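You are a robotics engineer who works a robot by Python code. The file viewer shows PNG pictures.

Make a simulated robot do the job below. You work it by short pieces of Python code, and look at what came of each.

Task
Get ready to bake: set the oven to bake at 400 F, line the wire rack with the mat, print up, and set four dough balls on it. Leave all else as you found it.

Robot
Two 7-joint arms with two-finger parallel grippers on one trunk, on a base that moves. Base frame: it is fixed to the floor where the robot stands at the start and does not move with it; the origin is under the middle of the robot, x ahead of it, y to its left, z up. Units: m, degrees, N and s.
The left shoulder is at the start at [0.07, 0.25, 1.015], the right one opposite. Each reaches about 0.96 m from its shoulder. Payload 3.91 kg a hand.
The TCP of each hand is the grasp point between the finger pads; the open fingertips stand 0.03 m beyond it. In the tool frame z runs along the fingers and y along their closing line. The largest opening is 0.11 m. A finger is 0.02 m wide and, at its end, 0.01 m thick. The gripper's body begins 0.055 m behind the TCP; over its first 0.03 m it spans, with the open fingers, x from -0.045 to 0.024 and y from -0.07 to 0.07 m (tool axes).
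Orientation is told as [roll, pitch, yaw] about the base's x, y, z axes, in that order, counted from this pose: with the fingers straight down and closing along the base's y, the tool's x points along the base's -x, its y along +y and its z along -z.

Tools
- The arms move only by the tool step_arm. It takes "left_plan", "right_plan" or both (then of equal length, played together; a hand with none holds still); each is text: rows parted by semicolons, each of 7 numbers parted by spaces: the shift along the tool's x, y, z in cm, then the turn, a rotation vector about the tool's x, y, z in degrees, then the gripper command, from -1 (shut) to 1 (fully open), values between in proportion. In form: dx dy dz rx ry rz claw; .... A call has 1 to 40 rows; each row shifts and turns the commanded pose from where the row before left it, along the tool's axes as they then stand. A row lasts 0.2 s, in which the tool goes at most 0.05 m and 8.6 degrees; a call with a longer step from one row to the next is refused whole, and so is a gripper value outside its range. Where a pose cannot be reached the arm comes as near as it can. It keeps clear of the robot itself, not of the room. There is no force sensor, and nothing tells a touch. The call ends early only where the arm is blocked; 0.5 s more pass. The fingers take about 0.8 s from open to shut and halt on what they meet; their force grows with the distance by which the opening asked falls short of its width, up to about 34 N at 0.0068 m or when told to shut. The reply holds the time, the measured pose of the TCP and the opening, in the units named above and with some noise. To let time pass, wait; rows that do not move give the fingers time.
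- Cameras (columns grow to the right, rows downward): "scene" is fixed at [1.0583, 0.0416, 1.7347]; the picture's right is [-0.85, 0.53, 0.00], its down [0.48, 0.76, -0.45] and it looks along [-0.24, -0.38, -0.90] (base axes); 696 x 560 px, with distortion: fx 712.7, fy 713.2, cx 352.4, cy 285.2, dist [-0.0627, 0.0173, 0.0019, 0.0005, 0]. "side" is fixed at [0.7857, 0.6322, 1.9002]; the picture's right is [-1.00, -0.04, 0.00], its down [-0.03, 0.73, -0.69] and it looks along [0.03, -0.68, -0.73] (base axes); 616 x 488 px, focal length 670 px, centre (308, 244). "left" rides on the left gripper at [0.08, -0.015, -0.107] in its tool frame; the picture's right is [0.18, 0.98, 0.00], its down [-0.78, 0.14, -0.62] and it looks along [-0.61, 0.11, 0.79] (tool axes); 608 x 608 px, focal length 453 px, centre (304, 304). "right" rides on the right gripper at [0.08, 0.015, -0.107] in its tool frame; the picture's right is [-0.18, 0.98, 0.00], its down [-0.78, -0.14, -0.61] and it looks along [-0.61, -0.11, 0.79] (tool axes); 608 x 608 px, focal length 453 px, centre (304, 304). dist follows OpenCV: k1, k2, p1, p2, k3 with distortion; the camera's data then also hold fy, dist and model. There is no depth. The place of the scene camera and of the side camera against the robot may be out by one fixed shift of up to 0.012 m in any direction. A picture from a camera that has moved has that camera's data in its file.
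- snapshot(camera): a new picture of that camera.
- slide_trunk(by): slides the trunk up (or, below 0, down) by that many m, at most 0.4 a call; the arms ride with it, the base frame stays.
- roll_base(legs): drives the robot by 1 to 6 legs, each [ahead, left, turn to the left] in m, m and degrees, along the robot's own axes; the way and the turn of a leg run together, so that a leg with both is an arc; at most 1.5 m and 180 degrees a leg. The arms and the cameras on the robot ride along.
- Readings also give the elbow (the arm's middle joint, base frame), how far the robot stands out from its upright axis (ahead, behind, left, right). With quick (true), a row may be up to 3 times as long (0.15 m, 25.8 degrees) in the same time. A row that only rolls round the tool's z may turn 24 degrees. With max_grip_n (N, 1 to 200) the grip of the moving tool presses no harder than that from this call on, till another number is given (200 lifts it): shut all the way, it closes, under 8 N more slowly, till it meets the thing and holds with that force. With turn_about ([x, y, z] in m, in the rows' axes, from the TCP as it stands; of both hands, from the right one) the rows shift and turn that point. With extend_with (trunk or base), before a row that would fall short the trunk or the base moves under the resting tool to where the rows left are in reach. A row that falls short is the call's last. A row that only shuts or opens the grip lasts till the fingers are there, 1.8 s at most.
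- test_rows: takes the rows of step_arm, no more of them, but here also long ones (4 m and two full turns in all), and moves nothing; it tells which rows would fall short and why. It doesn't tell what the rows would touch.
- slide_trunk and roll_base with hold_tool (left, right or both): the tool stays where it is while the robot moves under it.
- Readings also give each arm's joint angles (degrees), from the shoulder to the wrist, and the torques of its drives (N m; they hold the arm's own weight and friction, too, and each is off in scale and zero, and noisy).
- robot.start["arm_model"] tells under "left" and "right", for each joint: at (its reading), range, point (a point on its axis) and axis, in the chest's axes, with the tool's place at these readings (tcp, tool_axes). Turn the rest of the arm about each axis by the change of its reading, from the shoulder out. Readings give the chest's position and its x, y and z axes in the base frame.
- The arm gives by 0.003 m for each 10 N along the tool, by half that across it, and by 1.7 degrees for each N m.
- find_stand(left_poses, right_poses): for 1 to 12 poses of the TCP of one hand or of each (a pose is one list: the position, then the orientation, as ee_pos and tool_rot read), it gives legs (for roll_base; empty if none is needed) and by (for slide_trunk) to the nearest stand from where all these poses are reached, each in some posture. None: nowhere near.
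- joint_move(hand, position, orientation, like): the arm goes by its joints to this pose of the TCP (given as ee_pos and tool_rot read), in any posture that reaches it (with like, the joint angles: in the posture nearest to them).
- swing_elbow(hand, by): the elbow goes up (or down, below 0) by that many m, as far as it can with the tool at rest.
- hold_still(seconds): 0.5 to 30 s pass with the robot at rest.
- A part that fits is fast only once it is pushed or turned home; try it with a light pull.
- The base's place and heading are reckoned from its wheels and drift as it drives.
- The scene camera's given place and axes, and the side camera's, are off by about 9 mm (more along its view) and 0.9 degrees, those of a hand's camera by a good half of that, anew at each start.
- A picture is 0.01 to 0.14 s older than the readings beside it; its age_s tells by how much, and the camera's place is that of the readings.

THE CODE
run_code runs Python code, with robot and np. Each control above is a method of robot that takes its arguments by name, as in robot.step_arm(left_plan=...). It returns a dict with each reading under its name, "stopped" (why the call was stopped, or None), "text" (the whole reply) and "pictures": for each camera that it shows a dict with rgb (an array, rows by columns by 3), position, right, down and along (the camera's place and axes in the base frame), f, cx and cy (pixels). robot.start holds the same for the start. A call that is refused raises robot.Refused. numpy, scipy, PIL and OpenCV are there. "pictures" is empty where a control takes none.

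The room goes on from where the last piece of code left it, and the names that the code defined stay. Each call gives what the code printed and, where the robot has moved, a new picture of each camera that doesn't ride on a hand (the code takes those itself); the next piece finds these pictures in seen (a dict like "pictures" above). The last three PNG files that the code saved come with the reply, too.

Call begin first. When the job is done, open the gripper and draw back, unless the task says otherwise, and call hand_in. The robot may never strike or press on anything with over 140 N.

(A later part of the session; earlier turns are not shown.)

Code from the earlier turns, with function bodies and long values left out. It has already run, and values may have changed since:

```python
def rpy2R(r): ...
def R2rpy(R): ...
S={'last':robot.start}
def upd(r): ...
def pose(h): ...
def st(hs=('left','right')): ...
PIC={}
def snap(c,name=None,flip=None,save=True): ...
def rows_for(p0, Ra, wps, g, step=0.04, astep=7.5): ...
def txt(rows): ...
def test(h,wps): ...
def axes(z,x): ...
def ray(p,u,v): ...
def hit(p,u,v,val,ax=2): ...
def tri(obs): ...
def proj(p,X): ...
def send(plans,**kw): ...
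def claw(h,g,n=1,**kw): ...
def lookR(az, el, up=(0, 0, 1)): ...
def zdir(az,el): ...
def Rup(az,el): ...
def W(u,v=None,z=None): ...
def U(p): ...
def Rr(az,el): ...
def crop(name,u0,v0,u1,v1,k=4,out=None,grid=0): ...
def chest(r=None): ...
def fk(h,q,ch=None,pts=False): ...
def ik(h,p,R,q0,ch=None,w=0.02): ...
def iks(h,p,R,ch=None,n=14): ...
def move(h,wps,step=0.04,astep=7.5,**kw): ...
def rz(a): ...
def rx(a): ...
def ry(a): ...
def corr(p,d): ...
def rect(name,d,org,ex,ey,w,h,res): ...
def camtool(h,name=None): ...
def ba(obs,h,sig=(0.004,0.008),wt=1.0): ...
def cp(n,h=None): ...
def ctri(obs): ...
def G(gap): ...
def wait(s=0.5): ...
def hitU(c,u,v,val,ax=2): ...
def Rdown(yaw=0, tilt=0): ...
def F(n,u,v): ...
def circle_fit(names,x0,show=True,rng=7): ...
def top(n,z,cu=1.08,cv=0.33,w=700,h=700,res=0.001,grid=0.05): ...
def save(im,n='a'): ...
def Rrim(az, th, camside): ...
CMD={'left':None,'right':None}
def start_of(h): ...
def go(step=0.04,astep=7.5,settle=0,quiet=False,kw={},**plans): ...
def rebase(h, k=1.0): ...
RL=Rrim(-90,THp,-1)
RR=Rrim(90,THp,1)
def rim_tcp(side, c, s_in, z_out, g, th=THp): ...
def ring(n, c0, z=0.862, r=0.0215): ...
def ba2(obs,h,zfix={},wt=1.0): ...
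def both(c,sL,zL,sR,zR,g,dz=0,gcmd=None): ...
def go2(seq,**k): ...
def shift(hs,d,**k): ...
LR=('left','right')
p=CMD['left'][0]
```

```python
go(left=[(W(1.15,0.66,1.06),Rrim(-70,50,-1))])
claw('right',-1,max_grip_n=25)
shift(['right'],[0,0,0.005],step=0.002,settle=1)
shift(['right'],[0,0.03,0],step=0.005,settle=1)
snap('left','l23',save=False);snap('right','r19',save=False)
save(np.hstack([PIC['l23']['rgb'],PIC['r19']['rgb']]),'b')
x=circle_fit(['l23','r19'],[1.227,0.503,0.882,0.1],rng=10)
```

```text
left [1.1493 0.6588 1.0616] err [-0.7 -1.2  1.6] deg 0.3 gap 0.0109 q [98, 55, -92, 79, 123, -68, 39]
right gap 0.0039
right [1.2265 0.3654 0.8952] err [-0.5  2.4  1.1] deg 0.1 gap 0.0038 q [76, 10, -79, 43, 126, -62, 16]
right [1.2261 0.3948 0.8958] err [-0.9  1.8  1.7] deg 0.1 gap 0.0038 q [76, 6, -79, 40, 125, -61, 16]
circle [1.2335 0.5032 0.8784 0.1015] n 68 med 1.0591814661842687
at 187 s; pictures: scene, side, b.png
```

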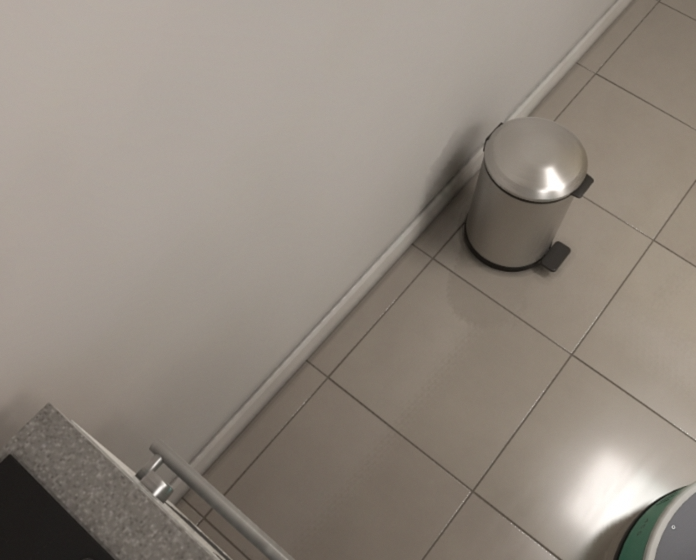

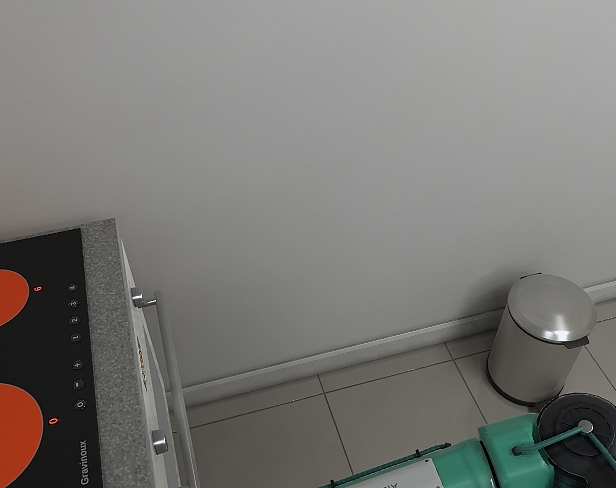

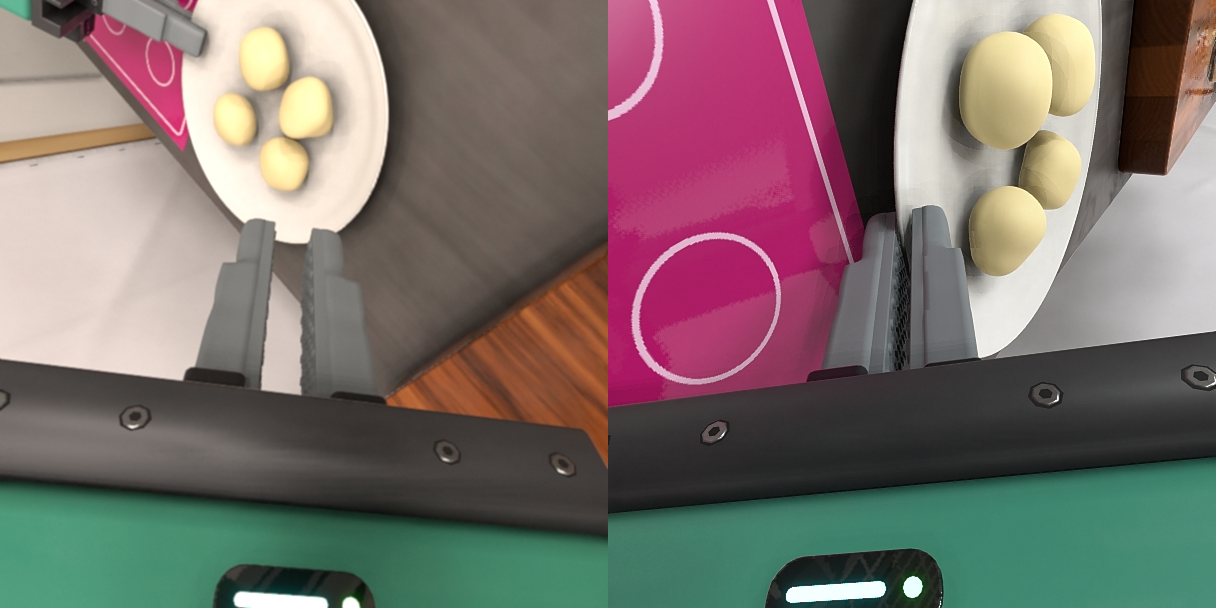

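```python
shift(['right'],[0,0.05,0],step=0.005,settle=1)
shift(['right'],[0,0,-0.004],step=0.002,settle=1)
PR_HOLD=(CMD['right'][0].copy(),CMD['right'][1].copy());print(U(pose('right')[0]))
claw('right',G(0.011));wait()
p=CMD['right'][0]
go(right=[(p-RR[:,2]*0.012-W(0,0.002,0),RR),(p-RR[:,2]*0.026-W(0,0.004,0),RR)],step=0.004)
go(right=[(W(1.2,0.3,1.02),RR)],step=0.02);wait()
snap('left','l24',save=False);snap('right','r20',save=False)
save(np.hstack([PIC['l24']['rgb'],PIC['r20']['rgb']]),'b')
PL1=circle_fit(['l24','r20'],[1.23,0.553,0.88,0.1],rng=10)
```

```text
right [1.2281 0.4424 0.8954] err [ 1.2 -0.7  1.3] deg 0.2 gap 0.0034 q [76, -1, -78, 33, 124, -61, 16]
right [1.2269 0.4424 0.8918] err [-0.1 -0.6  1.7] deg 0.3 gap 0.0036 q [76, -1, -77, 33, 123, -61, 16]
[1.2269 0.4424 0.8918]
right gap 0.0108
right [1.2256 0.4179 0.9057] err [-1.3 -0.1  0.3] deg 0.2 gap 0.0108 q [77, 4, -79, 39, 125, -60, 18]
right [1.2002 0.2987 1.0192] err [ 0.2 -1.3 -0.8] deg 0.2 gap 0.0108 q [83, 23, -76, 61, 125, -66, 28]
circle [1.2336 0.5521 0.8787 0.1003] n 86 med 0.7830687579545902
at 197 s; pictures: scene, side, b.png
```

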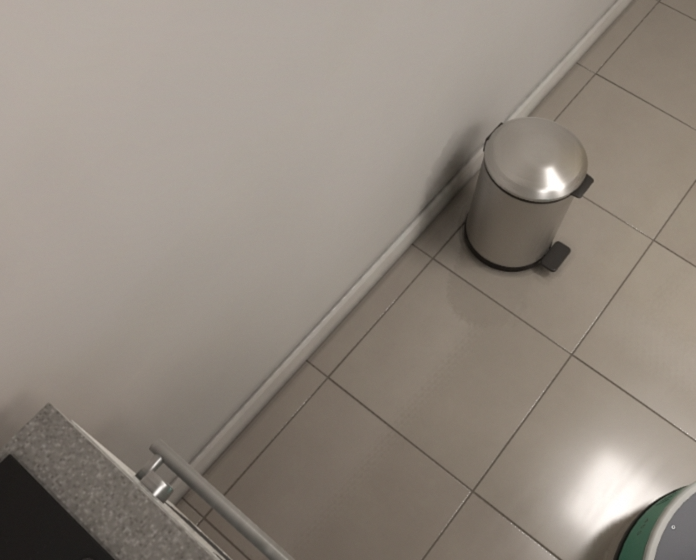

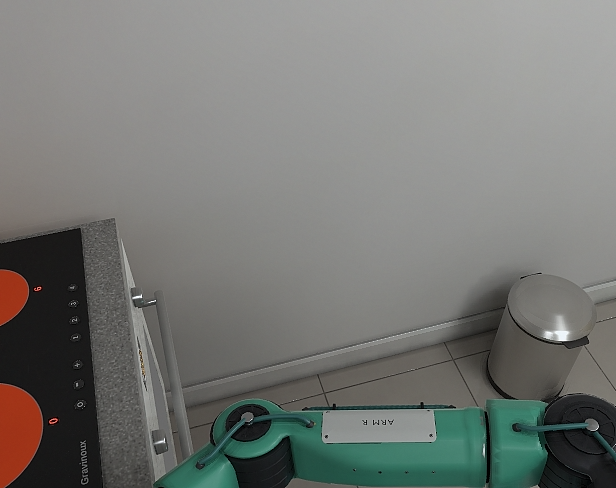

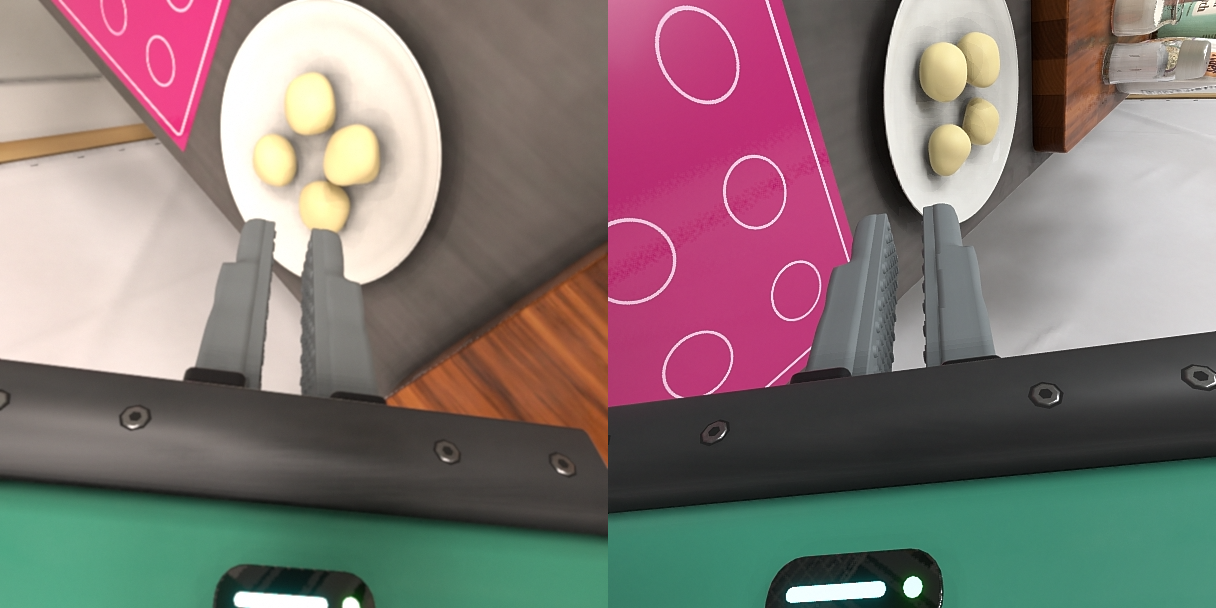

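```python
RmR=Rrim(0,90,-1);RmL=Rrim(0,90,1)
test('right',[(W(1.13,0.12,1.0),RmR),(W(1.13,0.12,0.89),RmR)])
test('left',[(W(1.13,0.40,1.06),RmL),(W(1.13,0.37,0.89),RmL)])
go(right=[(W(1.13,0.11,1.04),RmR,G(0.06))])
go(left=[(W(1.13,0.5,1.08),RmL,G(0.06)),(W(1.13,0.39,1.04),RmL)]);wait()
snap('left','l25',save=False);snap('right','r21',save=False)
save(np.hstack([PIC['l25']['rgb'],PIC['r21']['rgb']]),'b')
save(np.hstack([top('l25',0.862,1.15,0.27,500,500,0.001),top('r21',0.862,1.15,0.27,500,500,0.001)]))
```

```text
every row is in reach
every row is in reach
right [1.1278 0.1105 1.0412] err [-2.2  0.5  1.2] deg 0.1 gap 0.0601 q [99, 35, -88, 79, 96, -98, -46]
left [1.1326 0.3905 1.041 ] err [2.6 0.5 1. ] deg 0.2 gap 0.0596 q [102, 17, -94, 71, 101, -94, -36]
at 206 s; pictures: scene, side, b.png, a.png
```

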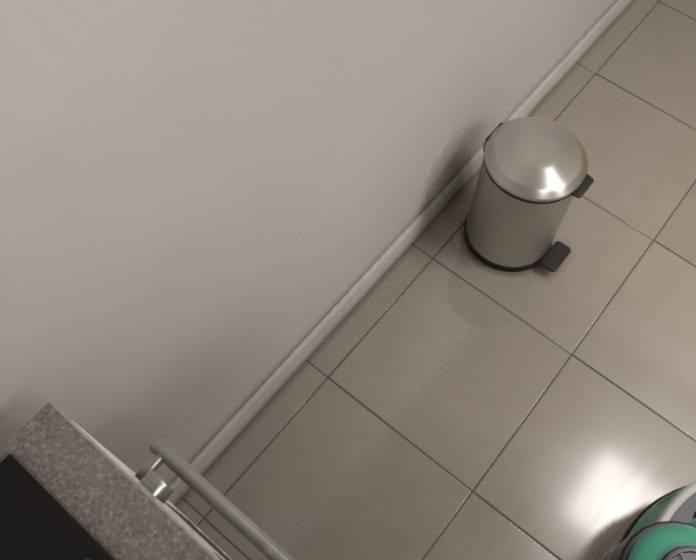

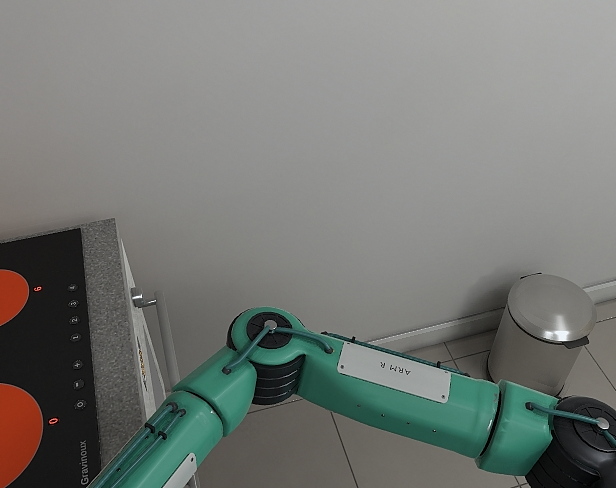

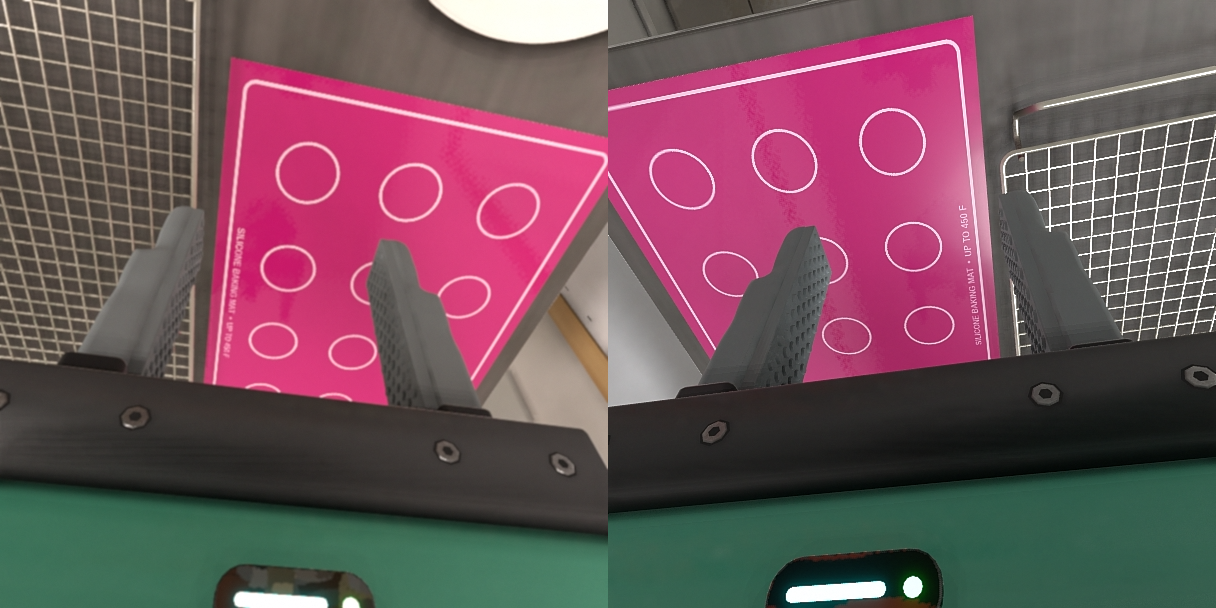

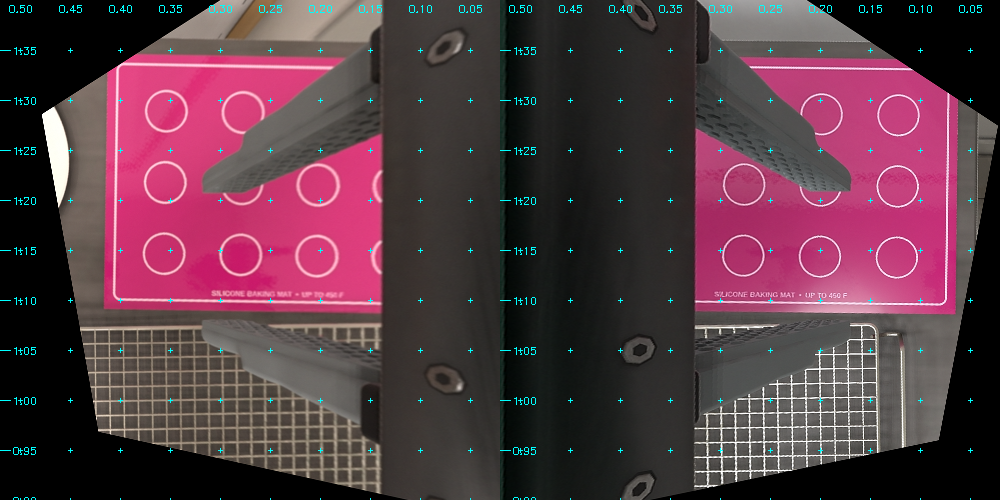

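```python
rebase('left',0.5);rebase('right',0.5)
go(left=[(W(1.136,0.37,0.93),RmL),(W(1.136,0.37,0.90),RmL)],right=[(W(1.133,0.11,0.93),RmR),(W(1.133,0.11,0.90),RmR)],step=0.015,settle=1)
def Jf(h):
    q=np.array(S['last'][h+'_joint angles']);X,R,P=fk(h,q,pts=True);J=np.zeros((3,7))
    for i in range(7):
        q2=q.copy();q2[i]+=0.1;J[:,i]=(fk(h,q2)[0]-X)/np.radians(0.1)
    return J
def tq(h): return np.array(S['last'][h+'_joint torques'])
def force(h,t0): return U(np.linalg.lstsq(Jf(h).T,-(tq(h)-t0),rcond=None)[0])
T0={h:tq(h) for h in LR}
for i in range(5):
    shift(LR,[0,0,-0.002],quiet=True)
    print('cmd %.4f'%CMD['left'][0][2],[(round(pose(h)[0][2],4),force(h,T0[h]).round(1)) for h in LR])
snap('left','l26',save=False);snap('right','r22',save=False)
save(np.hstack([PIC['l26']['rgb'],PIC['r22']['rgb']]),'b')
```

```text
left [1.1363 0.3688 0.9015] err [ 0.3 -1.2  1.5] deg 0.2 gap 0.0596 q [92, 14, -98, 70, 94, -83, -34]
right [1.1344 0.1113 0.902 ] err [1.4 1.3 2. ] deg 0.1 gap 0.0601 q [87, 35, -91, 80, 88, -87, -46]
cmd 0.8980 [(np.float64(0.8993), array([ 1.6, -1.9, -0.2])), (np.float64(0.9), array([-1.2, -0.4,  1.3]))]
cmd 0.8960 [(np.float64(0.8961), array([ 1.7, -1.4, -0.4])), (np.float64(0.8989), array([1.3, 0.9, 0.1]))]
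cmd 0.8940 [(np.float64(0.8958), array([ 1.4, -1.7, -1.9])), (np.float64(0.8953), array([1.7, 0.6, 0.6]))]
cmd 0.8920 [(np.float64(0.8953), array([-2. , -0.3,  0.7])), (np.float64(0.8951), array([-0.5, -0.6,  1. ]))]
cmd 0.8900 [(np.float64(0.8923), array([ 1.9,  0.4, -0.9])), (np.float64(0.8909), array([1.7, 1.2, 3.2]))]
at 213 s; pictures: scene, side, b.png
```

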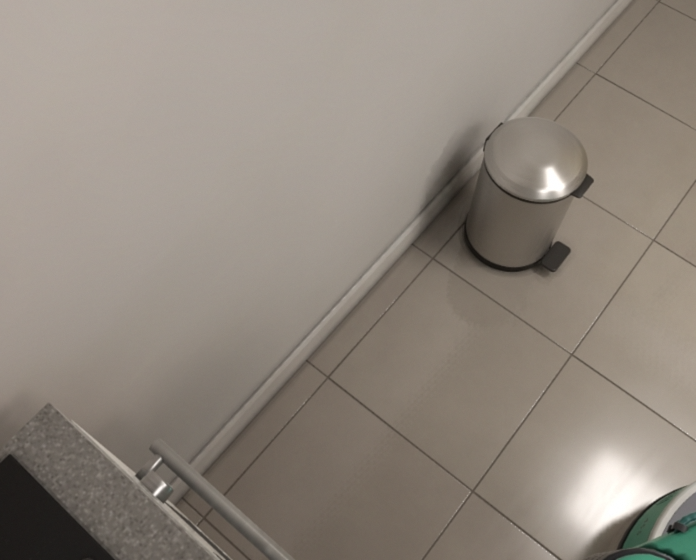

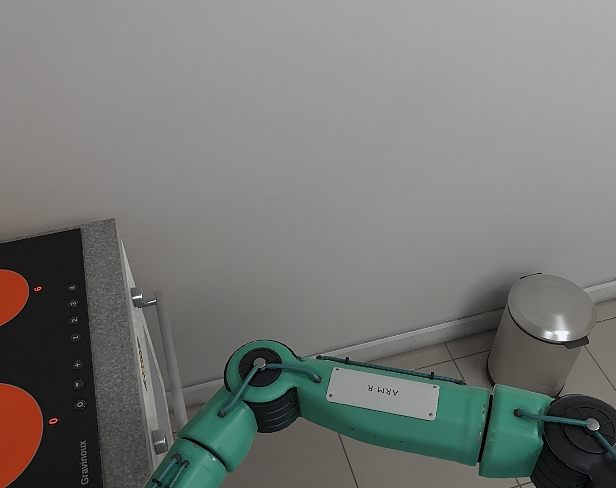

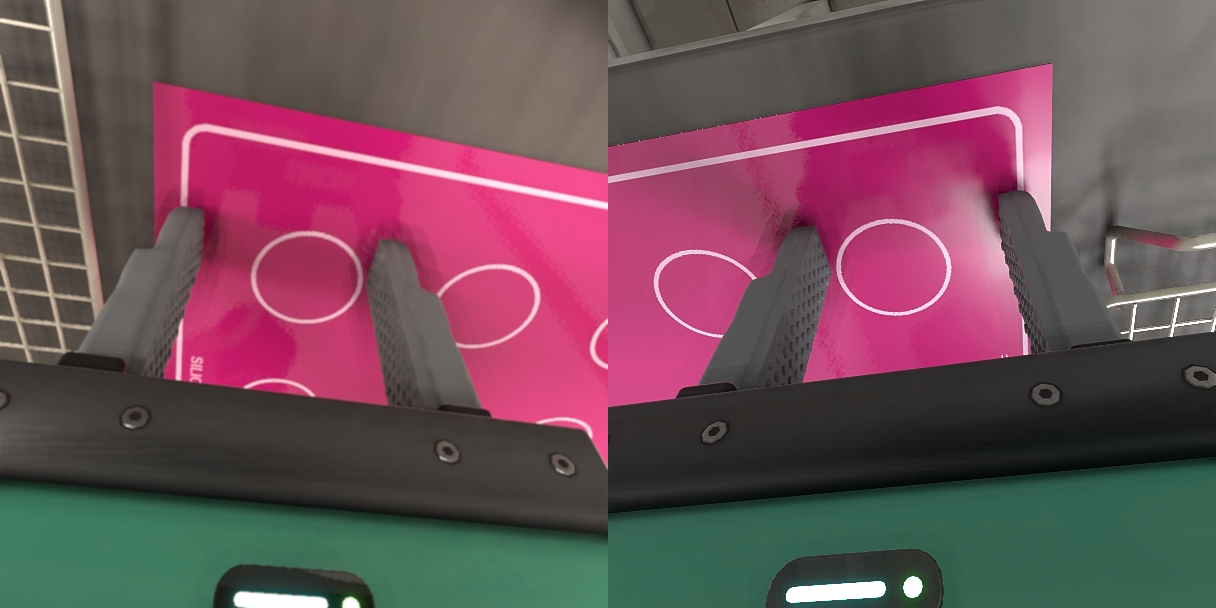

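```python
def press(hs,T0,f=6,dz=0.0015,n=6):
    hs=list(hs)
    for i in range(n):
        if not hs: break
        shift(hs,[0,0,-dz],quiet=True)
        for h in list(hs):
            Fz=force(h,T0[h]);print(h,'cmd %.4f meas %.4f'%(CMD[h][0][2],pose(h)[0][2]),Fz.round(1))
            if Fz[2]>f: hs.remove(h)
press(LR,T0,f=5.5,n=5)
```

```text
left cmd 0.8885 meas 0.8914 [ 1.8 -1.7  0.8]
right cmd 0.8885 meas 0.8908 [-0.6 -0.7  5.9]
left cmd 0.8870 meas 0.8913 [-0.5  0.6  3.8]
left cmd 0.8855 meas 0.8913 [-1.  -0.4  7.4]
at 215 s; pictures: scene, side
```

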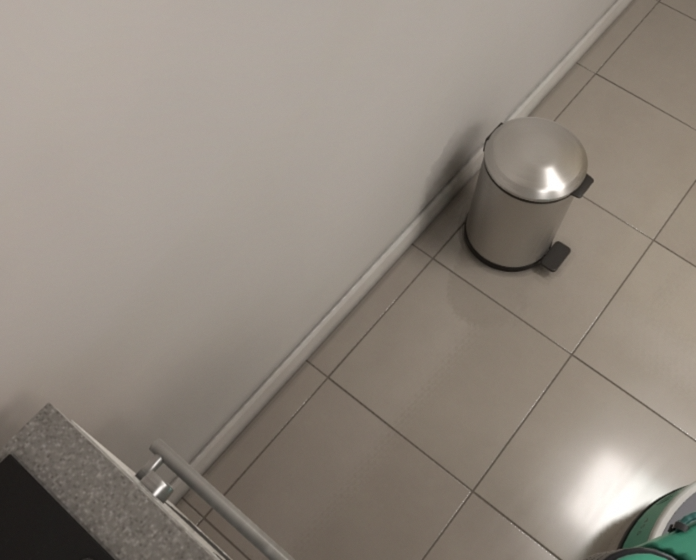

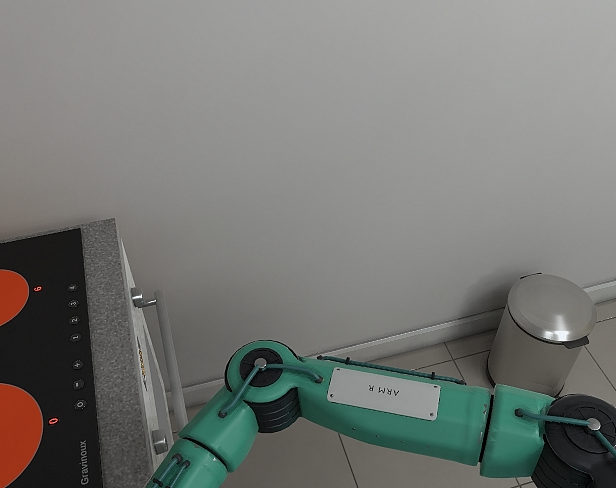

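```python
shift(['right'],[0,0,-0.0015],quiet=True);shift(['left'],[0,0,-0.0005],quiet=True)
def look2(n,out='b'):
    snap('left','l'+n,save=False);snap('right','r'+n,save=False)
    save(np.hstack([PIC['l'+n]['rgb'],PIC['r'+n]['rgb']]),out)
def gaps(gs,hs=LR,**kw):
    r=send({h:[[0]*6+[G(g)] for g in gs] for h in hs},**kw)
    print([(h,r[h+'_finger_gap'],U(pose(h)[0]),force(h,T0[h]).round(1)) for h in hs])
gaps([0.055,0.05,0.045,0.04],max_grip_n=200)
look2('30')
```

```text
[('left', 0.0385, array([1.1364, 0.3693, 0.8913]), array([ 2.2, -3.5,  6. ])), ('right', 0.0382, array([1.1338, 0.111 , 0.8908]), array([-1.1,  0.9,  9.4]))]
at 217 s; pictures: scene, side, b.png
```

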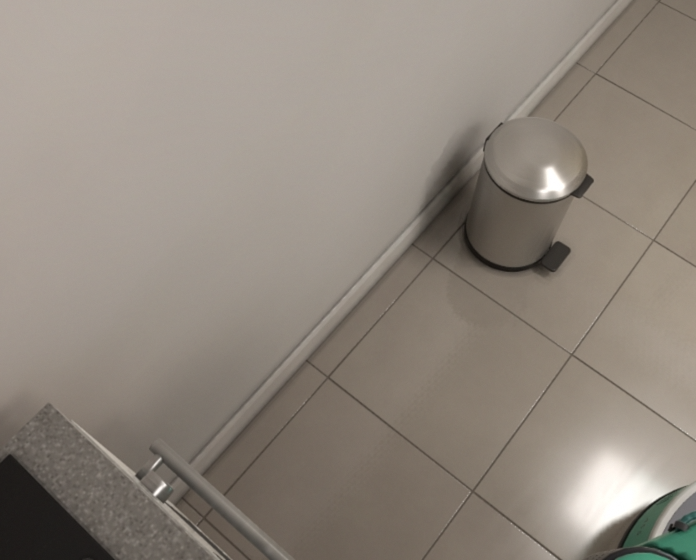

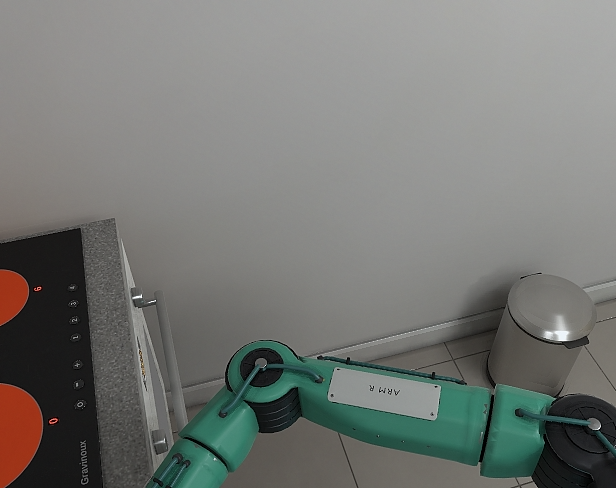

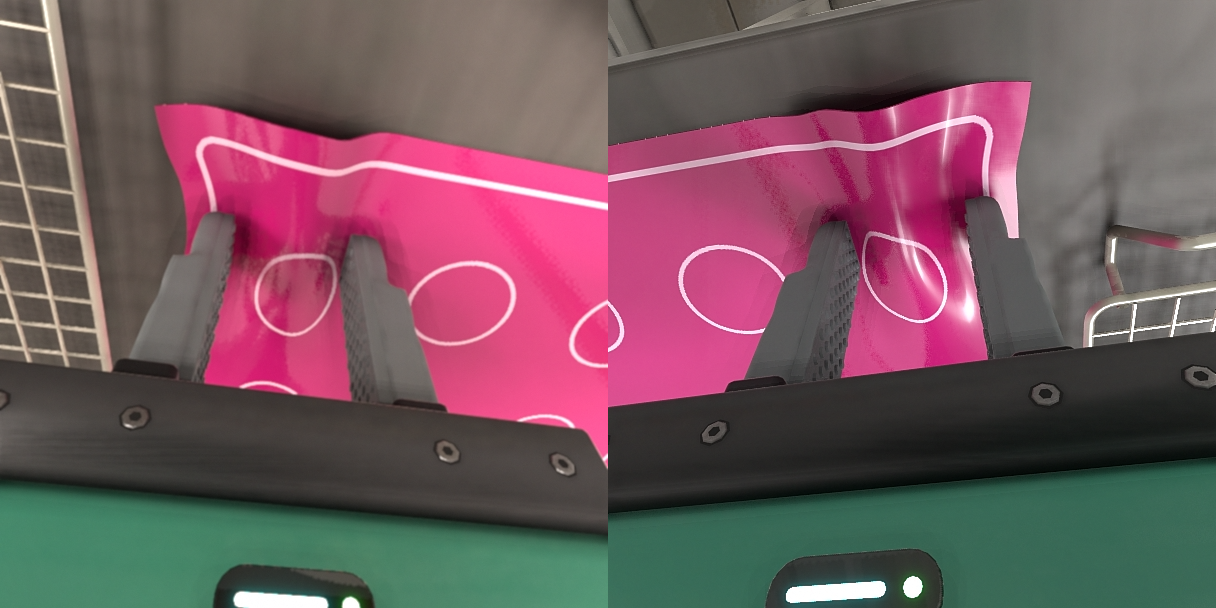

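```python
gaps([0.035,0.03,0.025,0.02])
look2('31','a')
gaps([0.015,0.01,0.005,0.0,0.0,0.0])
look2('32')
```

```text
[('left', 0.0193, array([1.1352, 0.3689, 0.8911]), array([-1. , -2.8,  7.1])), ('right', 0.0184, array([1.1339, 0.1112, 0.8909]), array([0.2, 1.3, 8.8]))]
[('left', 0.0027, array([1.1352, 0.3691, 0.8912]), array([ 3.8, -3.3,  6.3])), ('right', 0.0025, array([1.1336, 0.1105, 0.8905]), array([2.1, 1.3, 8.7]))]
at 221 s; pictures: scene, side, a.png, b.png
```

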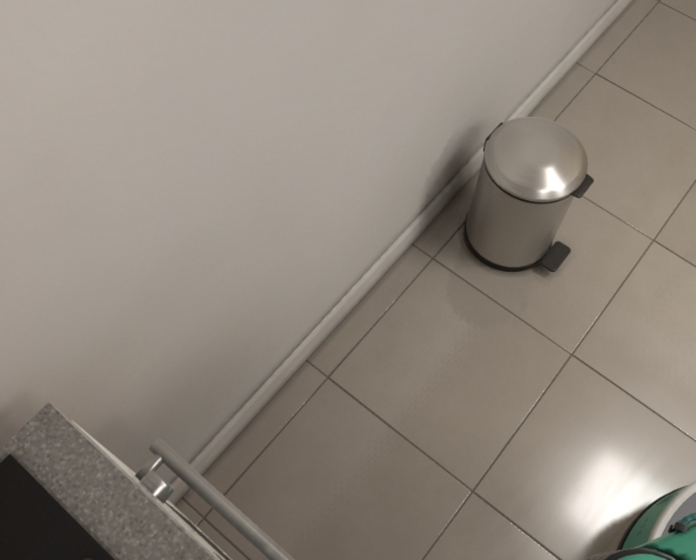

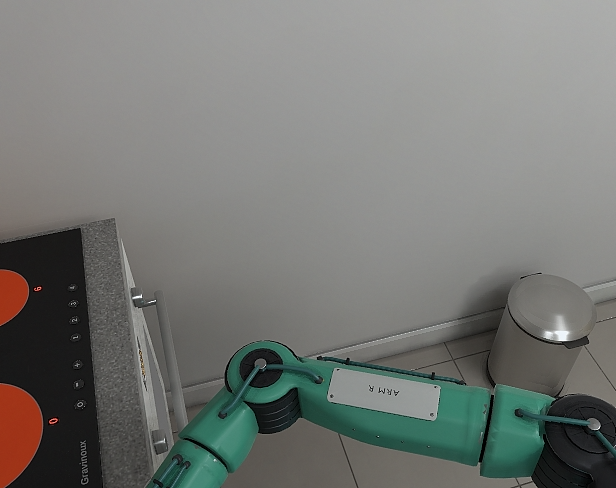

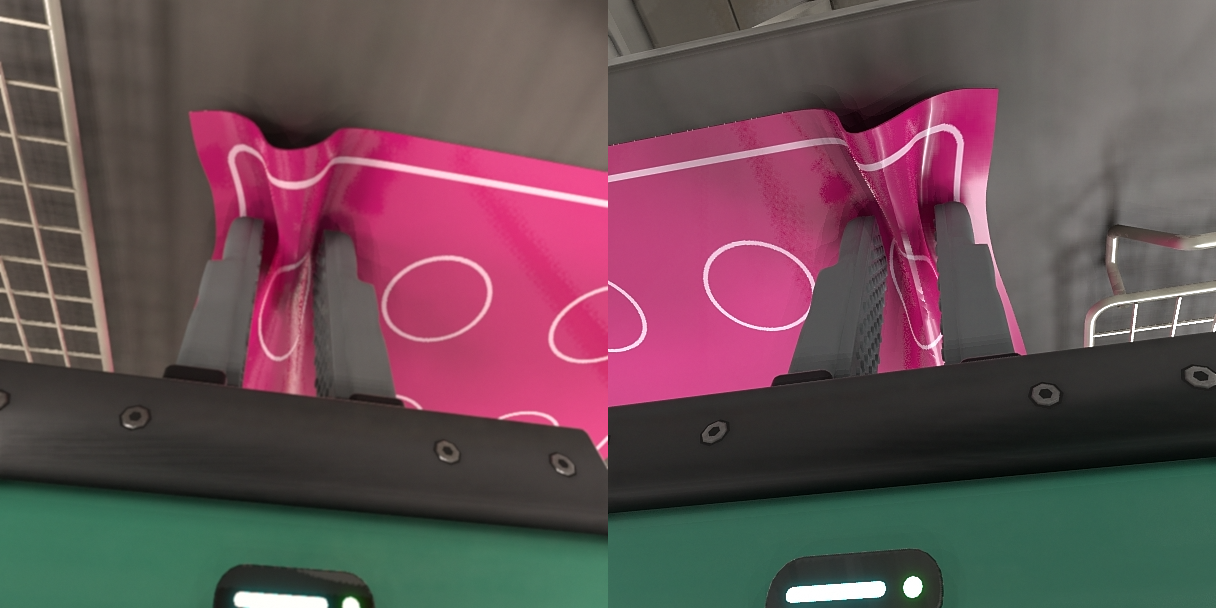

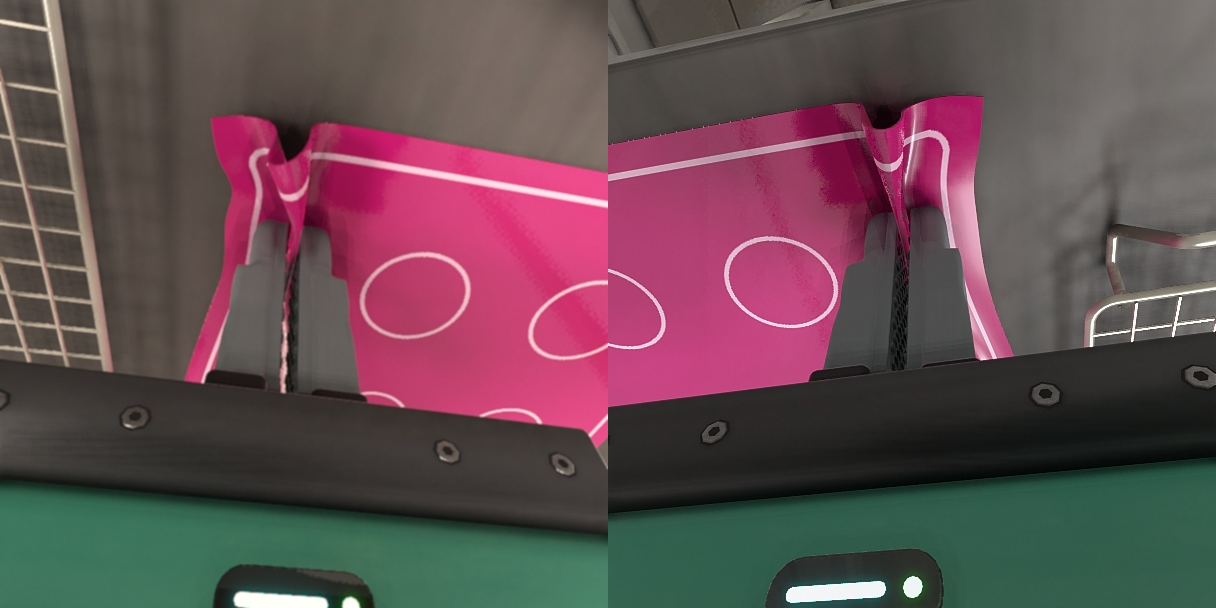

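```python
shift(LR,[0,0,0.055],step=0.008,settle=1)
look2('33')
for h,v,R in [('left',0.452,RmL),('right',0.193,RmR)]:
    test(h,[(W(1.135,v-0.04,1.1),R),(W(1.06,v,1.1),R),(W(0.95,v,0.99),R),(W(0.855,v,0.915),R),(W(0.855,v,1.0),R)])
```

```text
left [1.1357 0.3701 0.9408] err [-0.3  0.1  0.8] deg 0.4 gap 0.0027 q [93, 15, -96, 71, 94, -86, -34]
right [1.1334 0.1104 0.9423] err [0.4 0.4 0.3] deg 0.2 gap 0.0025 q [89, 35, -90, 80, 89, -90, -45]
every row is in reach
every row is in reach
at 223 s; pictures: scene, side, b.png
```

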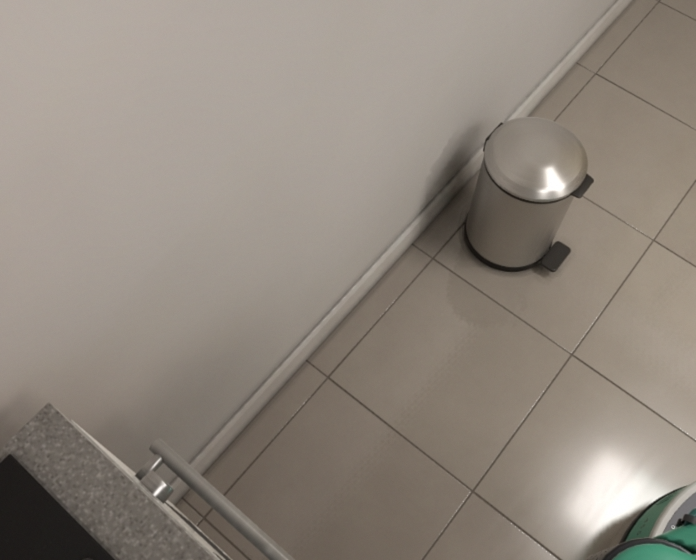

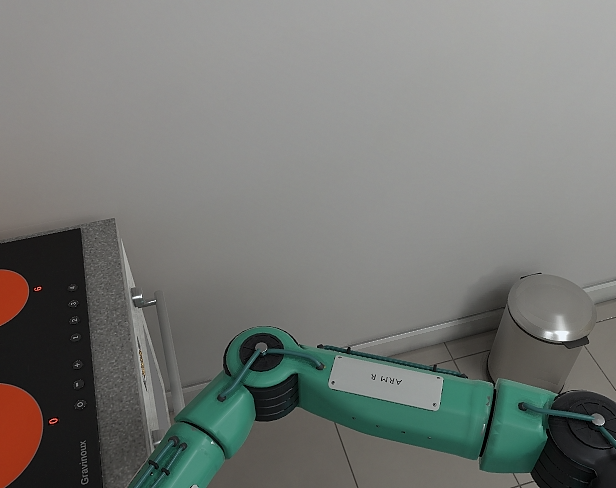

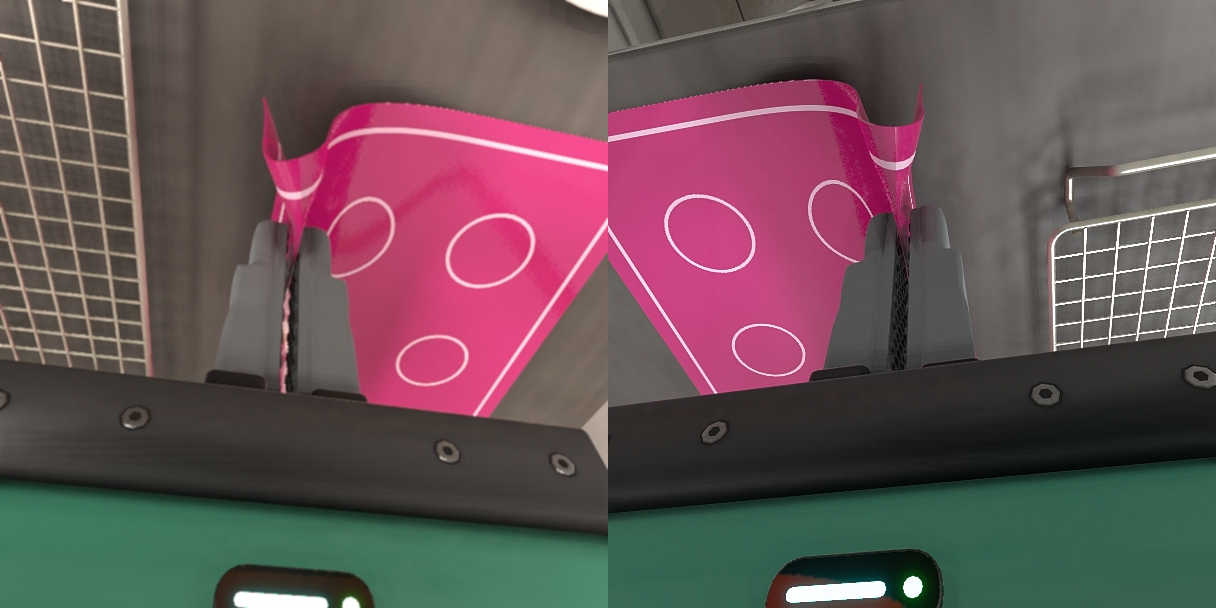

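```python
shift(LR,[0,0,0.17],step=0.012)
shift(LR,[-0.03,0.082,0.0],step=0.01,settle=2)
look2('34')
save(np.hstack([top('l34',0.883,0.98,0.32,600,500,0.001),top('r34',0.883,0.98,0.32,600,500,0.001)]))
```

```text
left [1.1345 0.3693 1.1107] err [-1.5 -0.7  0.7] deg 0.2 gap 0.0027 q [105, 13, -90, 65, 102, -99, -36]
right [1.1324 0.11   1.112 ] err [-0.6 -0.   0. ] deg 0.2 gap 0.0025 q [102, 33, -84, 74, 96, -105, -47]
left [1.107  0.453  1.1105] err [1.  1.  0.5] deg 0.2 gap 0.0027 q [106, 26, -89, 78, 102, -100, -36]
right [1.1042 0.1931 1.1124] err [1.2 1.1 0.4] deg 0.2 gap 0.0025 q [102, 27, -84, 79, 99, -104, -37]
at 231 s; pictures: scene, side, b.png, a.png
```

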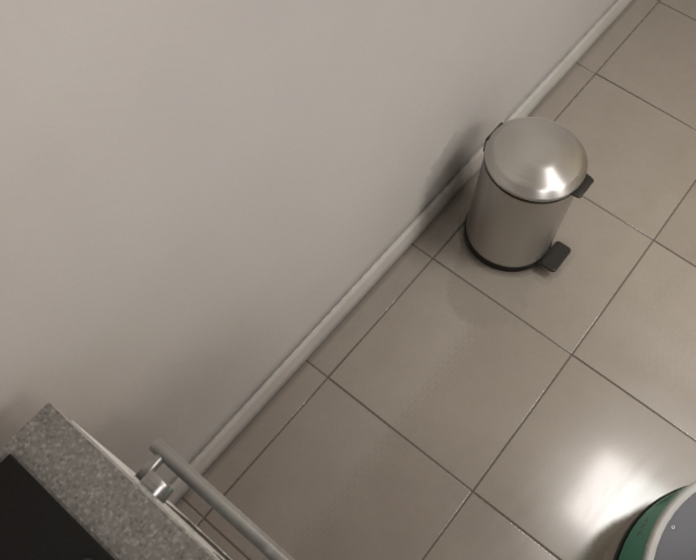

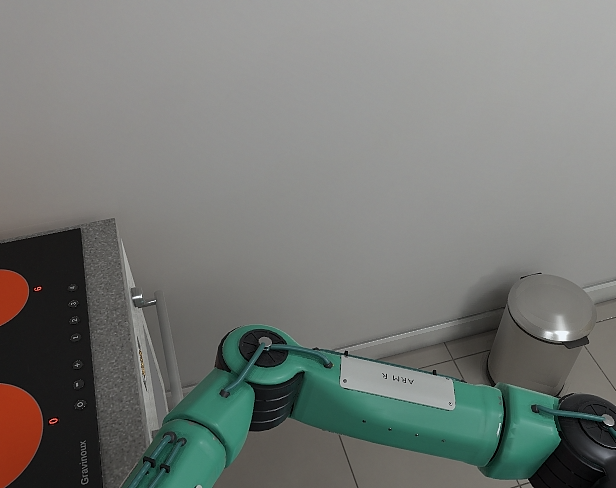

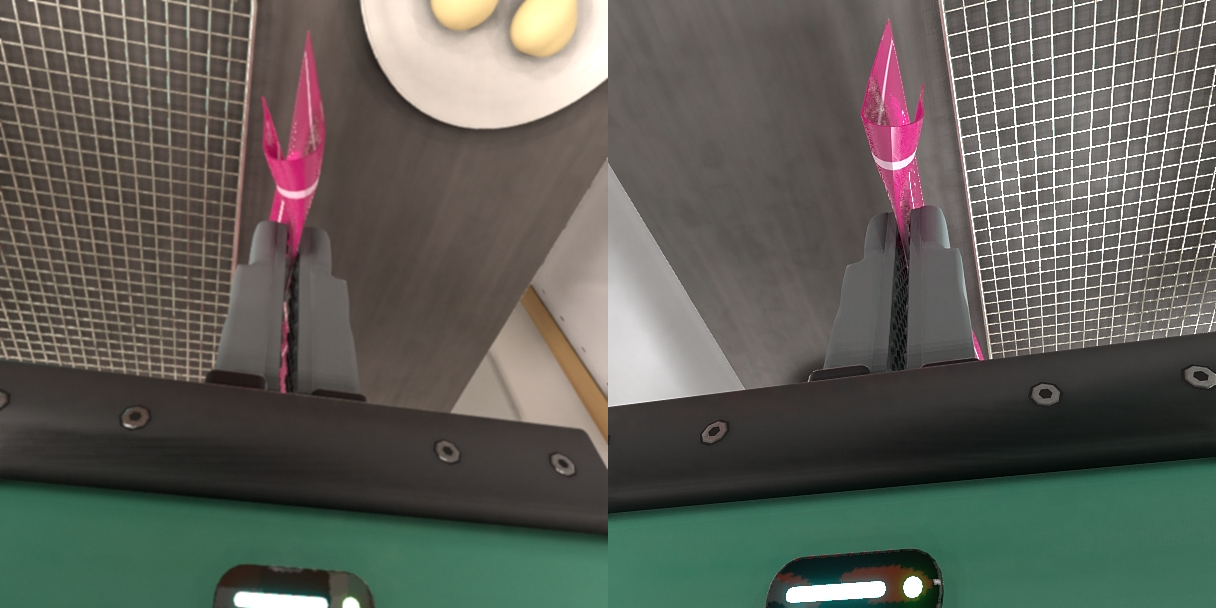

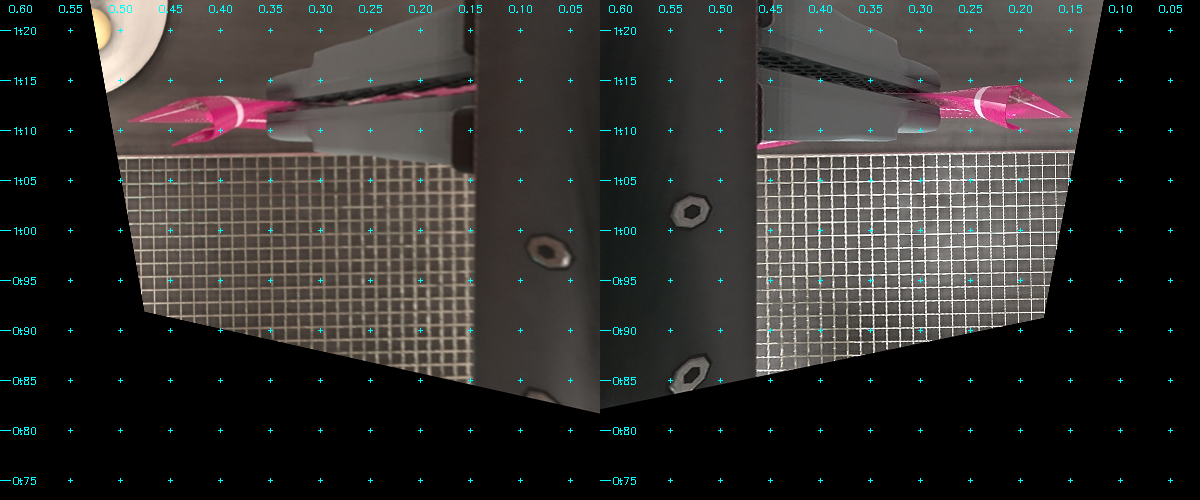

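```python
ZR=0.884
def matpose(x,h,g=-1): 
    return (W(x-0.0005,0.451,ZR+0.03+h),RmL,g),(W(x+0.0015,0.191,ZR+0.03+h),RmR,g)
go2([matpose(1.08,0.19),matpose(1.055,0.176),matpose(1.02,0.15),matpose(0.98,0.11)],step=0.008,settle=1)
look2('35')
save(np.hstack([top('l35',0.885,0.98,0.32,600,400,0.001),top('r35',0.885,0.98,0.32,600,400,0.001)]))
```

```text
left [0.9802 0.4519 1.0248] err [0.7 0.9 0.8] deg 0.2 gap 0.0027 q [101, 36, -91, 108, 100, -92, -17]
right [0.983  0.1928 1.0241] err [1.5 1.8 0.1] deg 0.2 gap 0.0025 q [96, 38, -85, 108, 97, -96, -19]
at 236 s; pictures: scene, side, b.png, a.png
```

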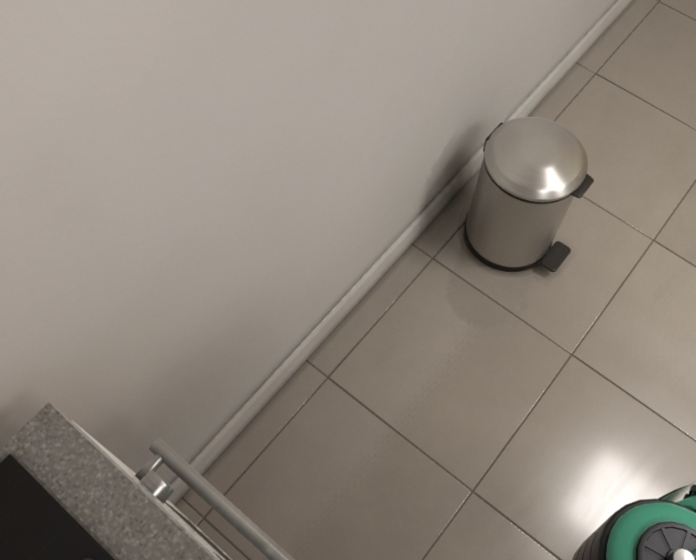

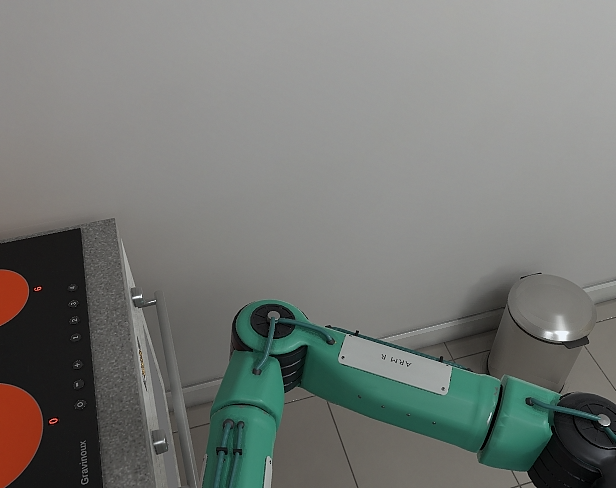

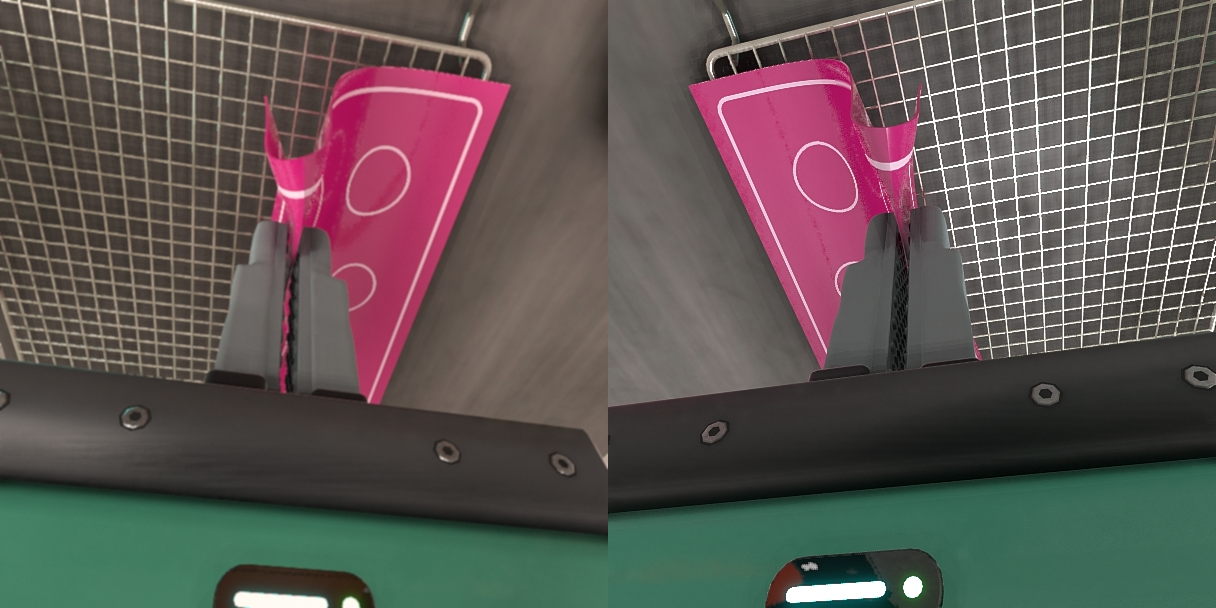

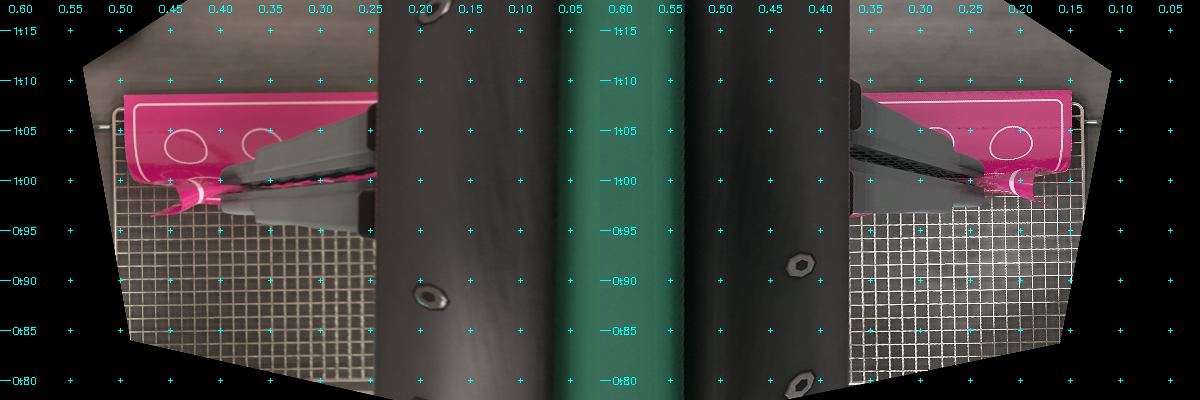

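```python
go2([matpose(0.955,0.11),matpose(0.925,0.08),matpose(0.90,0.055)],step=0.006,settle=1)
look2('36')
save(np.hstack([top('l36',0.885,0.98,0.32,600,400,0.001),top('r36',0.885,0.98,0.32,600,400,0.001)]))
```

```text
left [0.8999 0.4525 0.9699] err [0.4 1.5 0.9] deg 0.4 gap 0.0027 q [98, 39, -94, 123, 95, -87, -6]
right [0.902  0.1933 0.9701] err [0.5 2.3 1.1] deg 0.2 gap 0.0025 q [92, 42, -88, 124, 93, -92, -8]
at 241 s; pictures: scene, side, b.png, a.png
```

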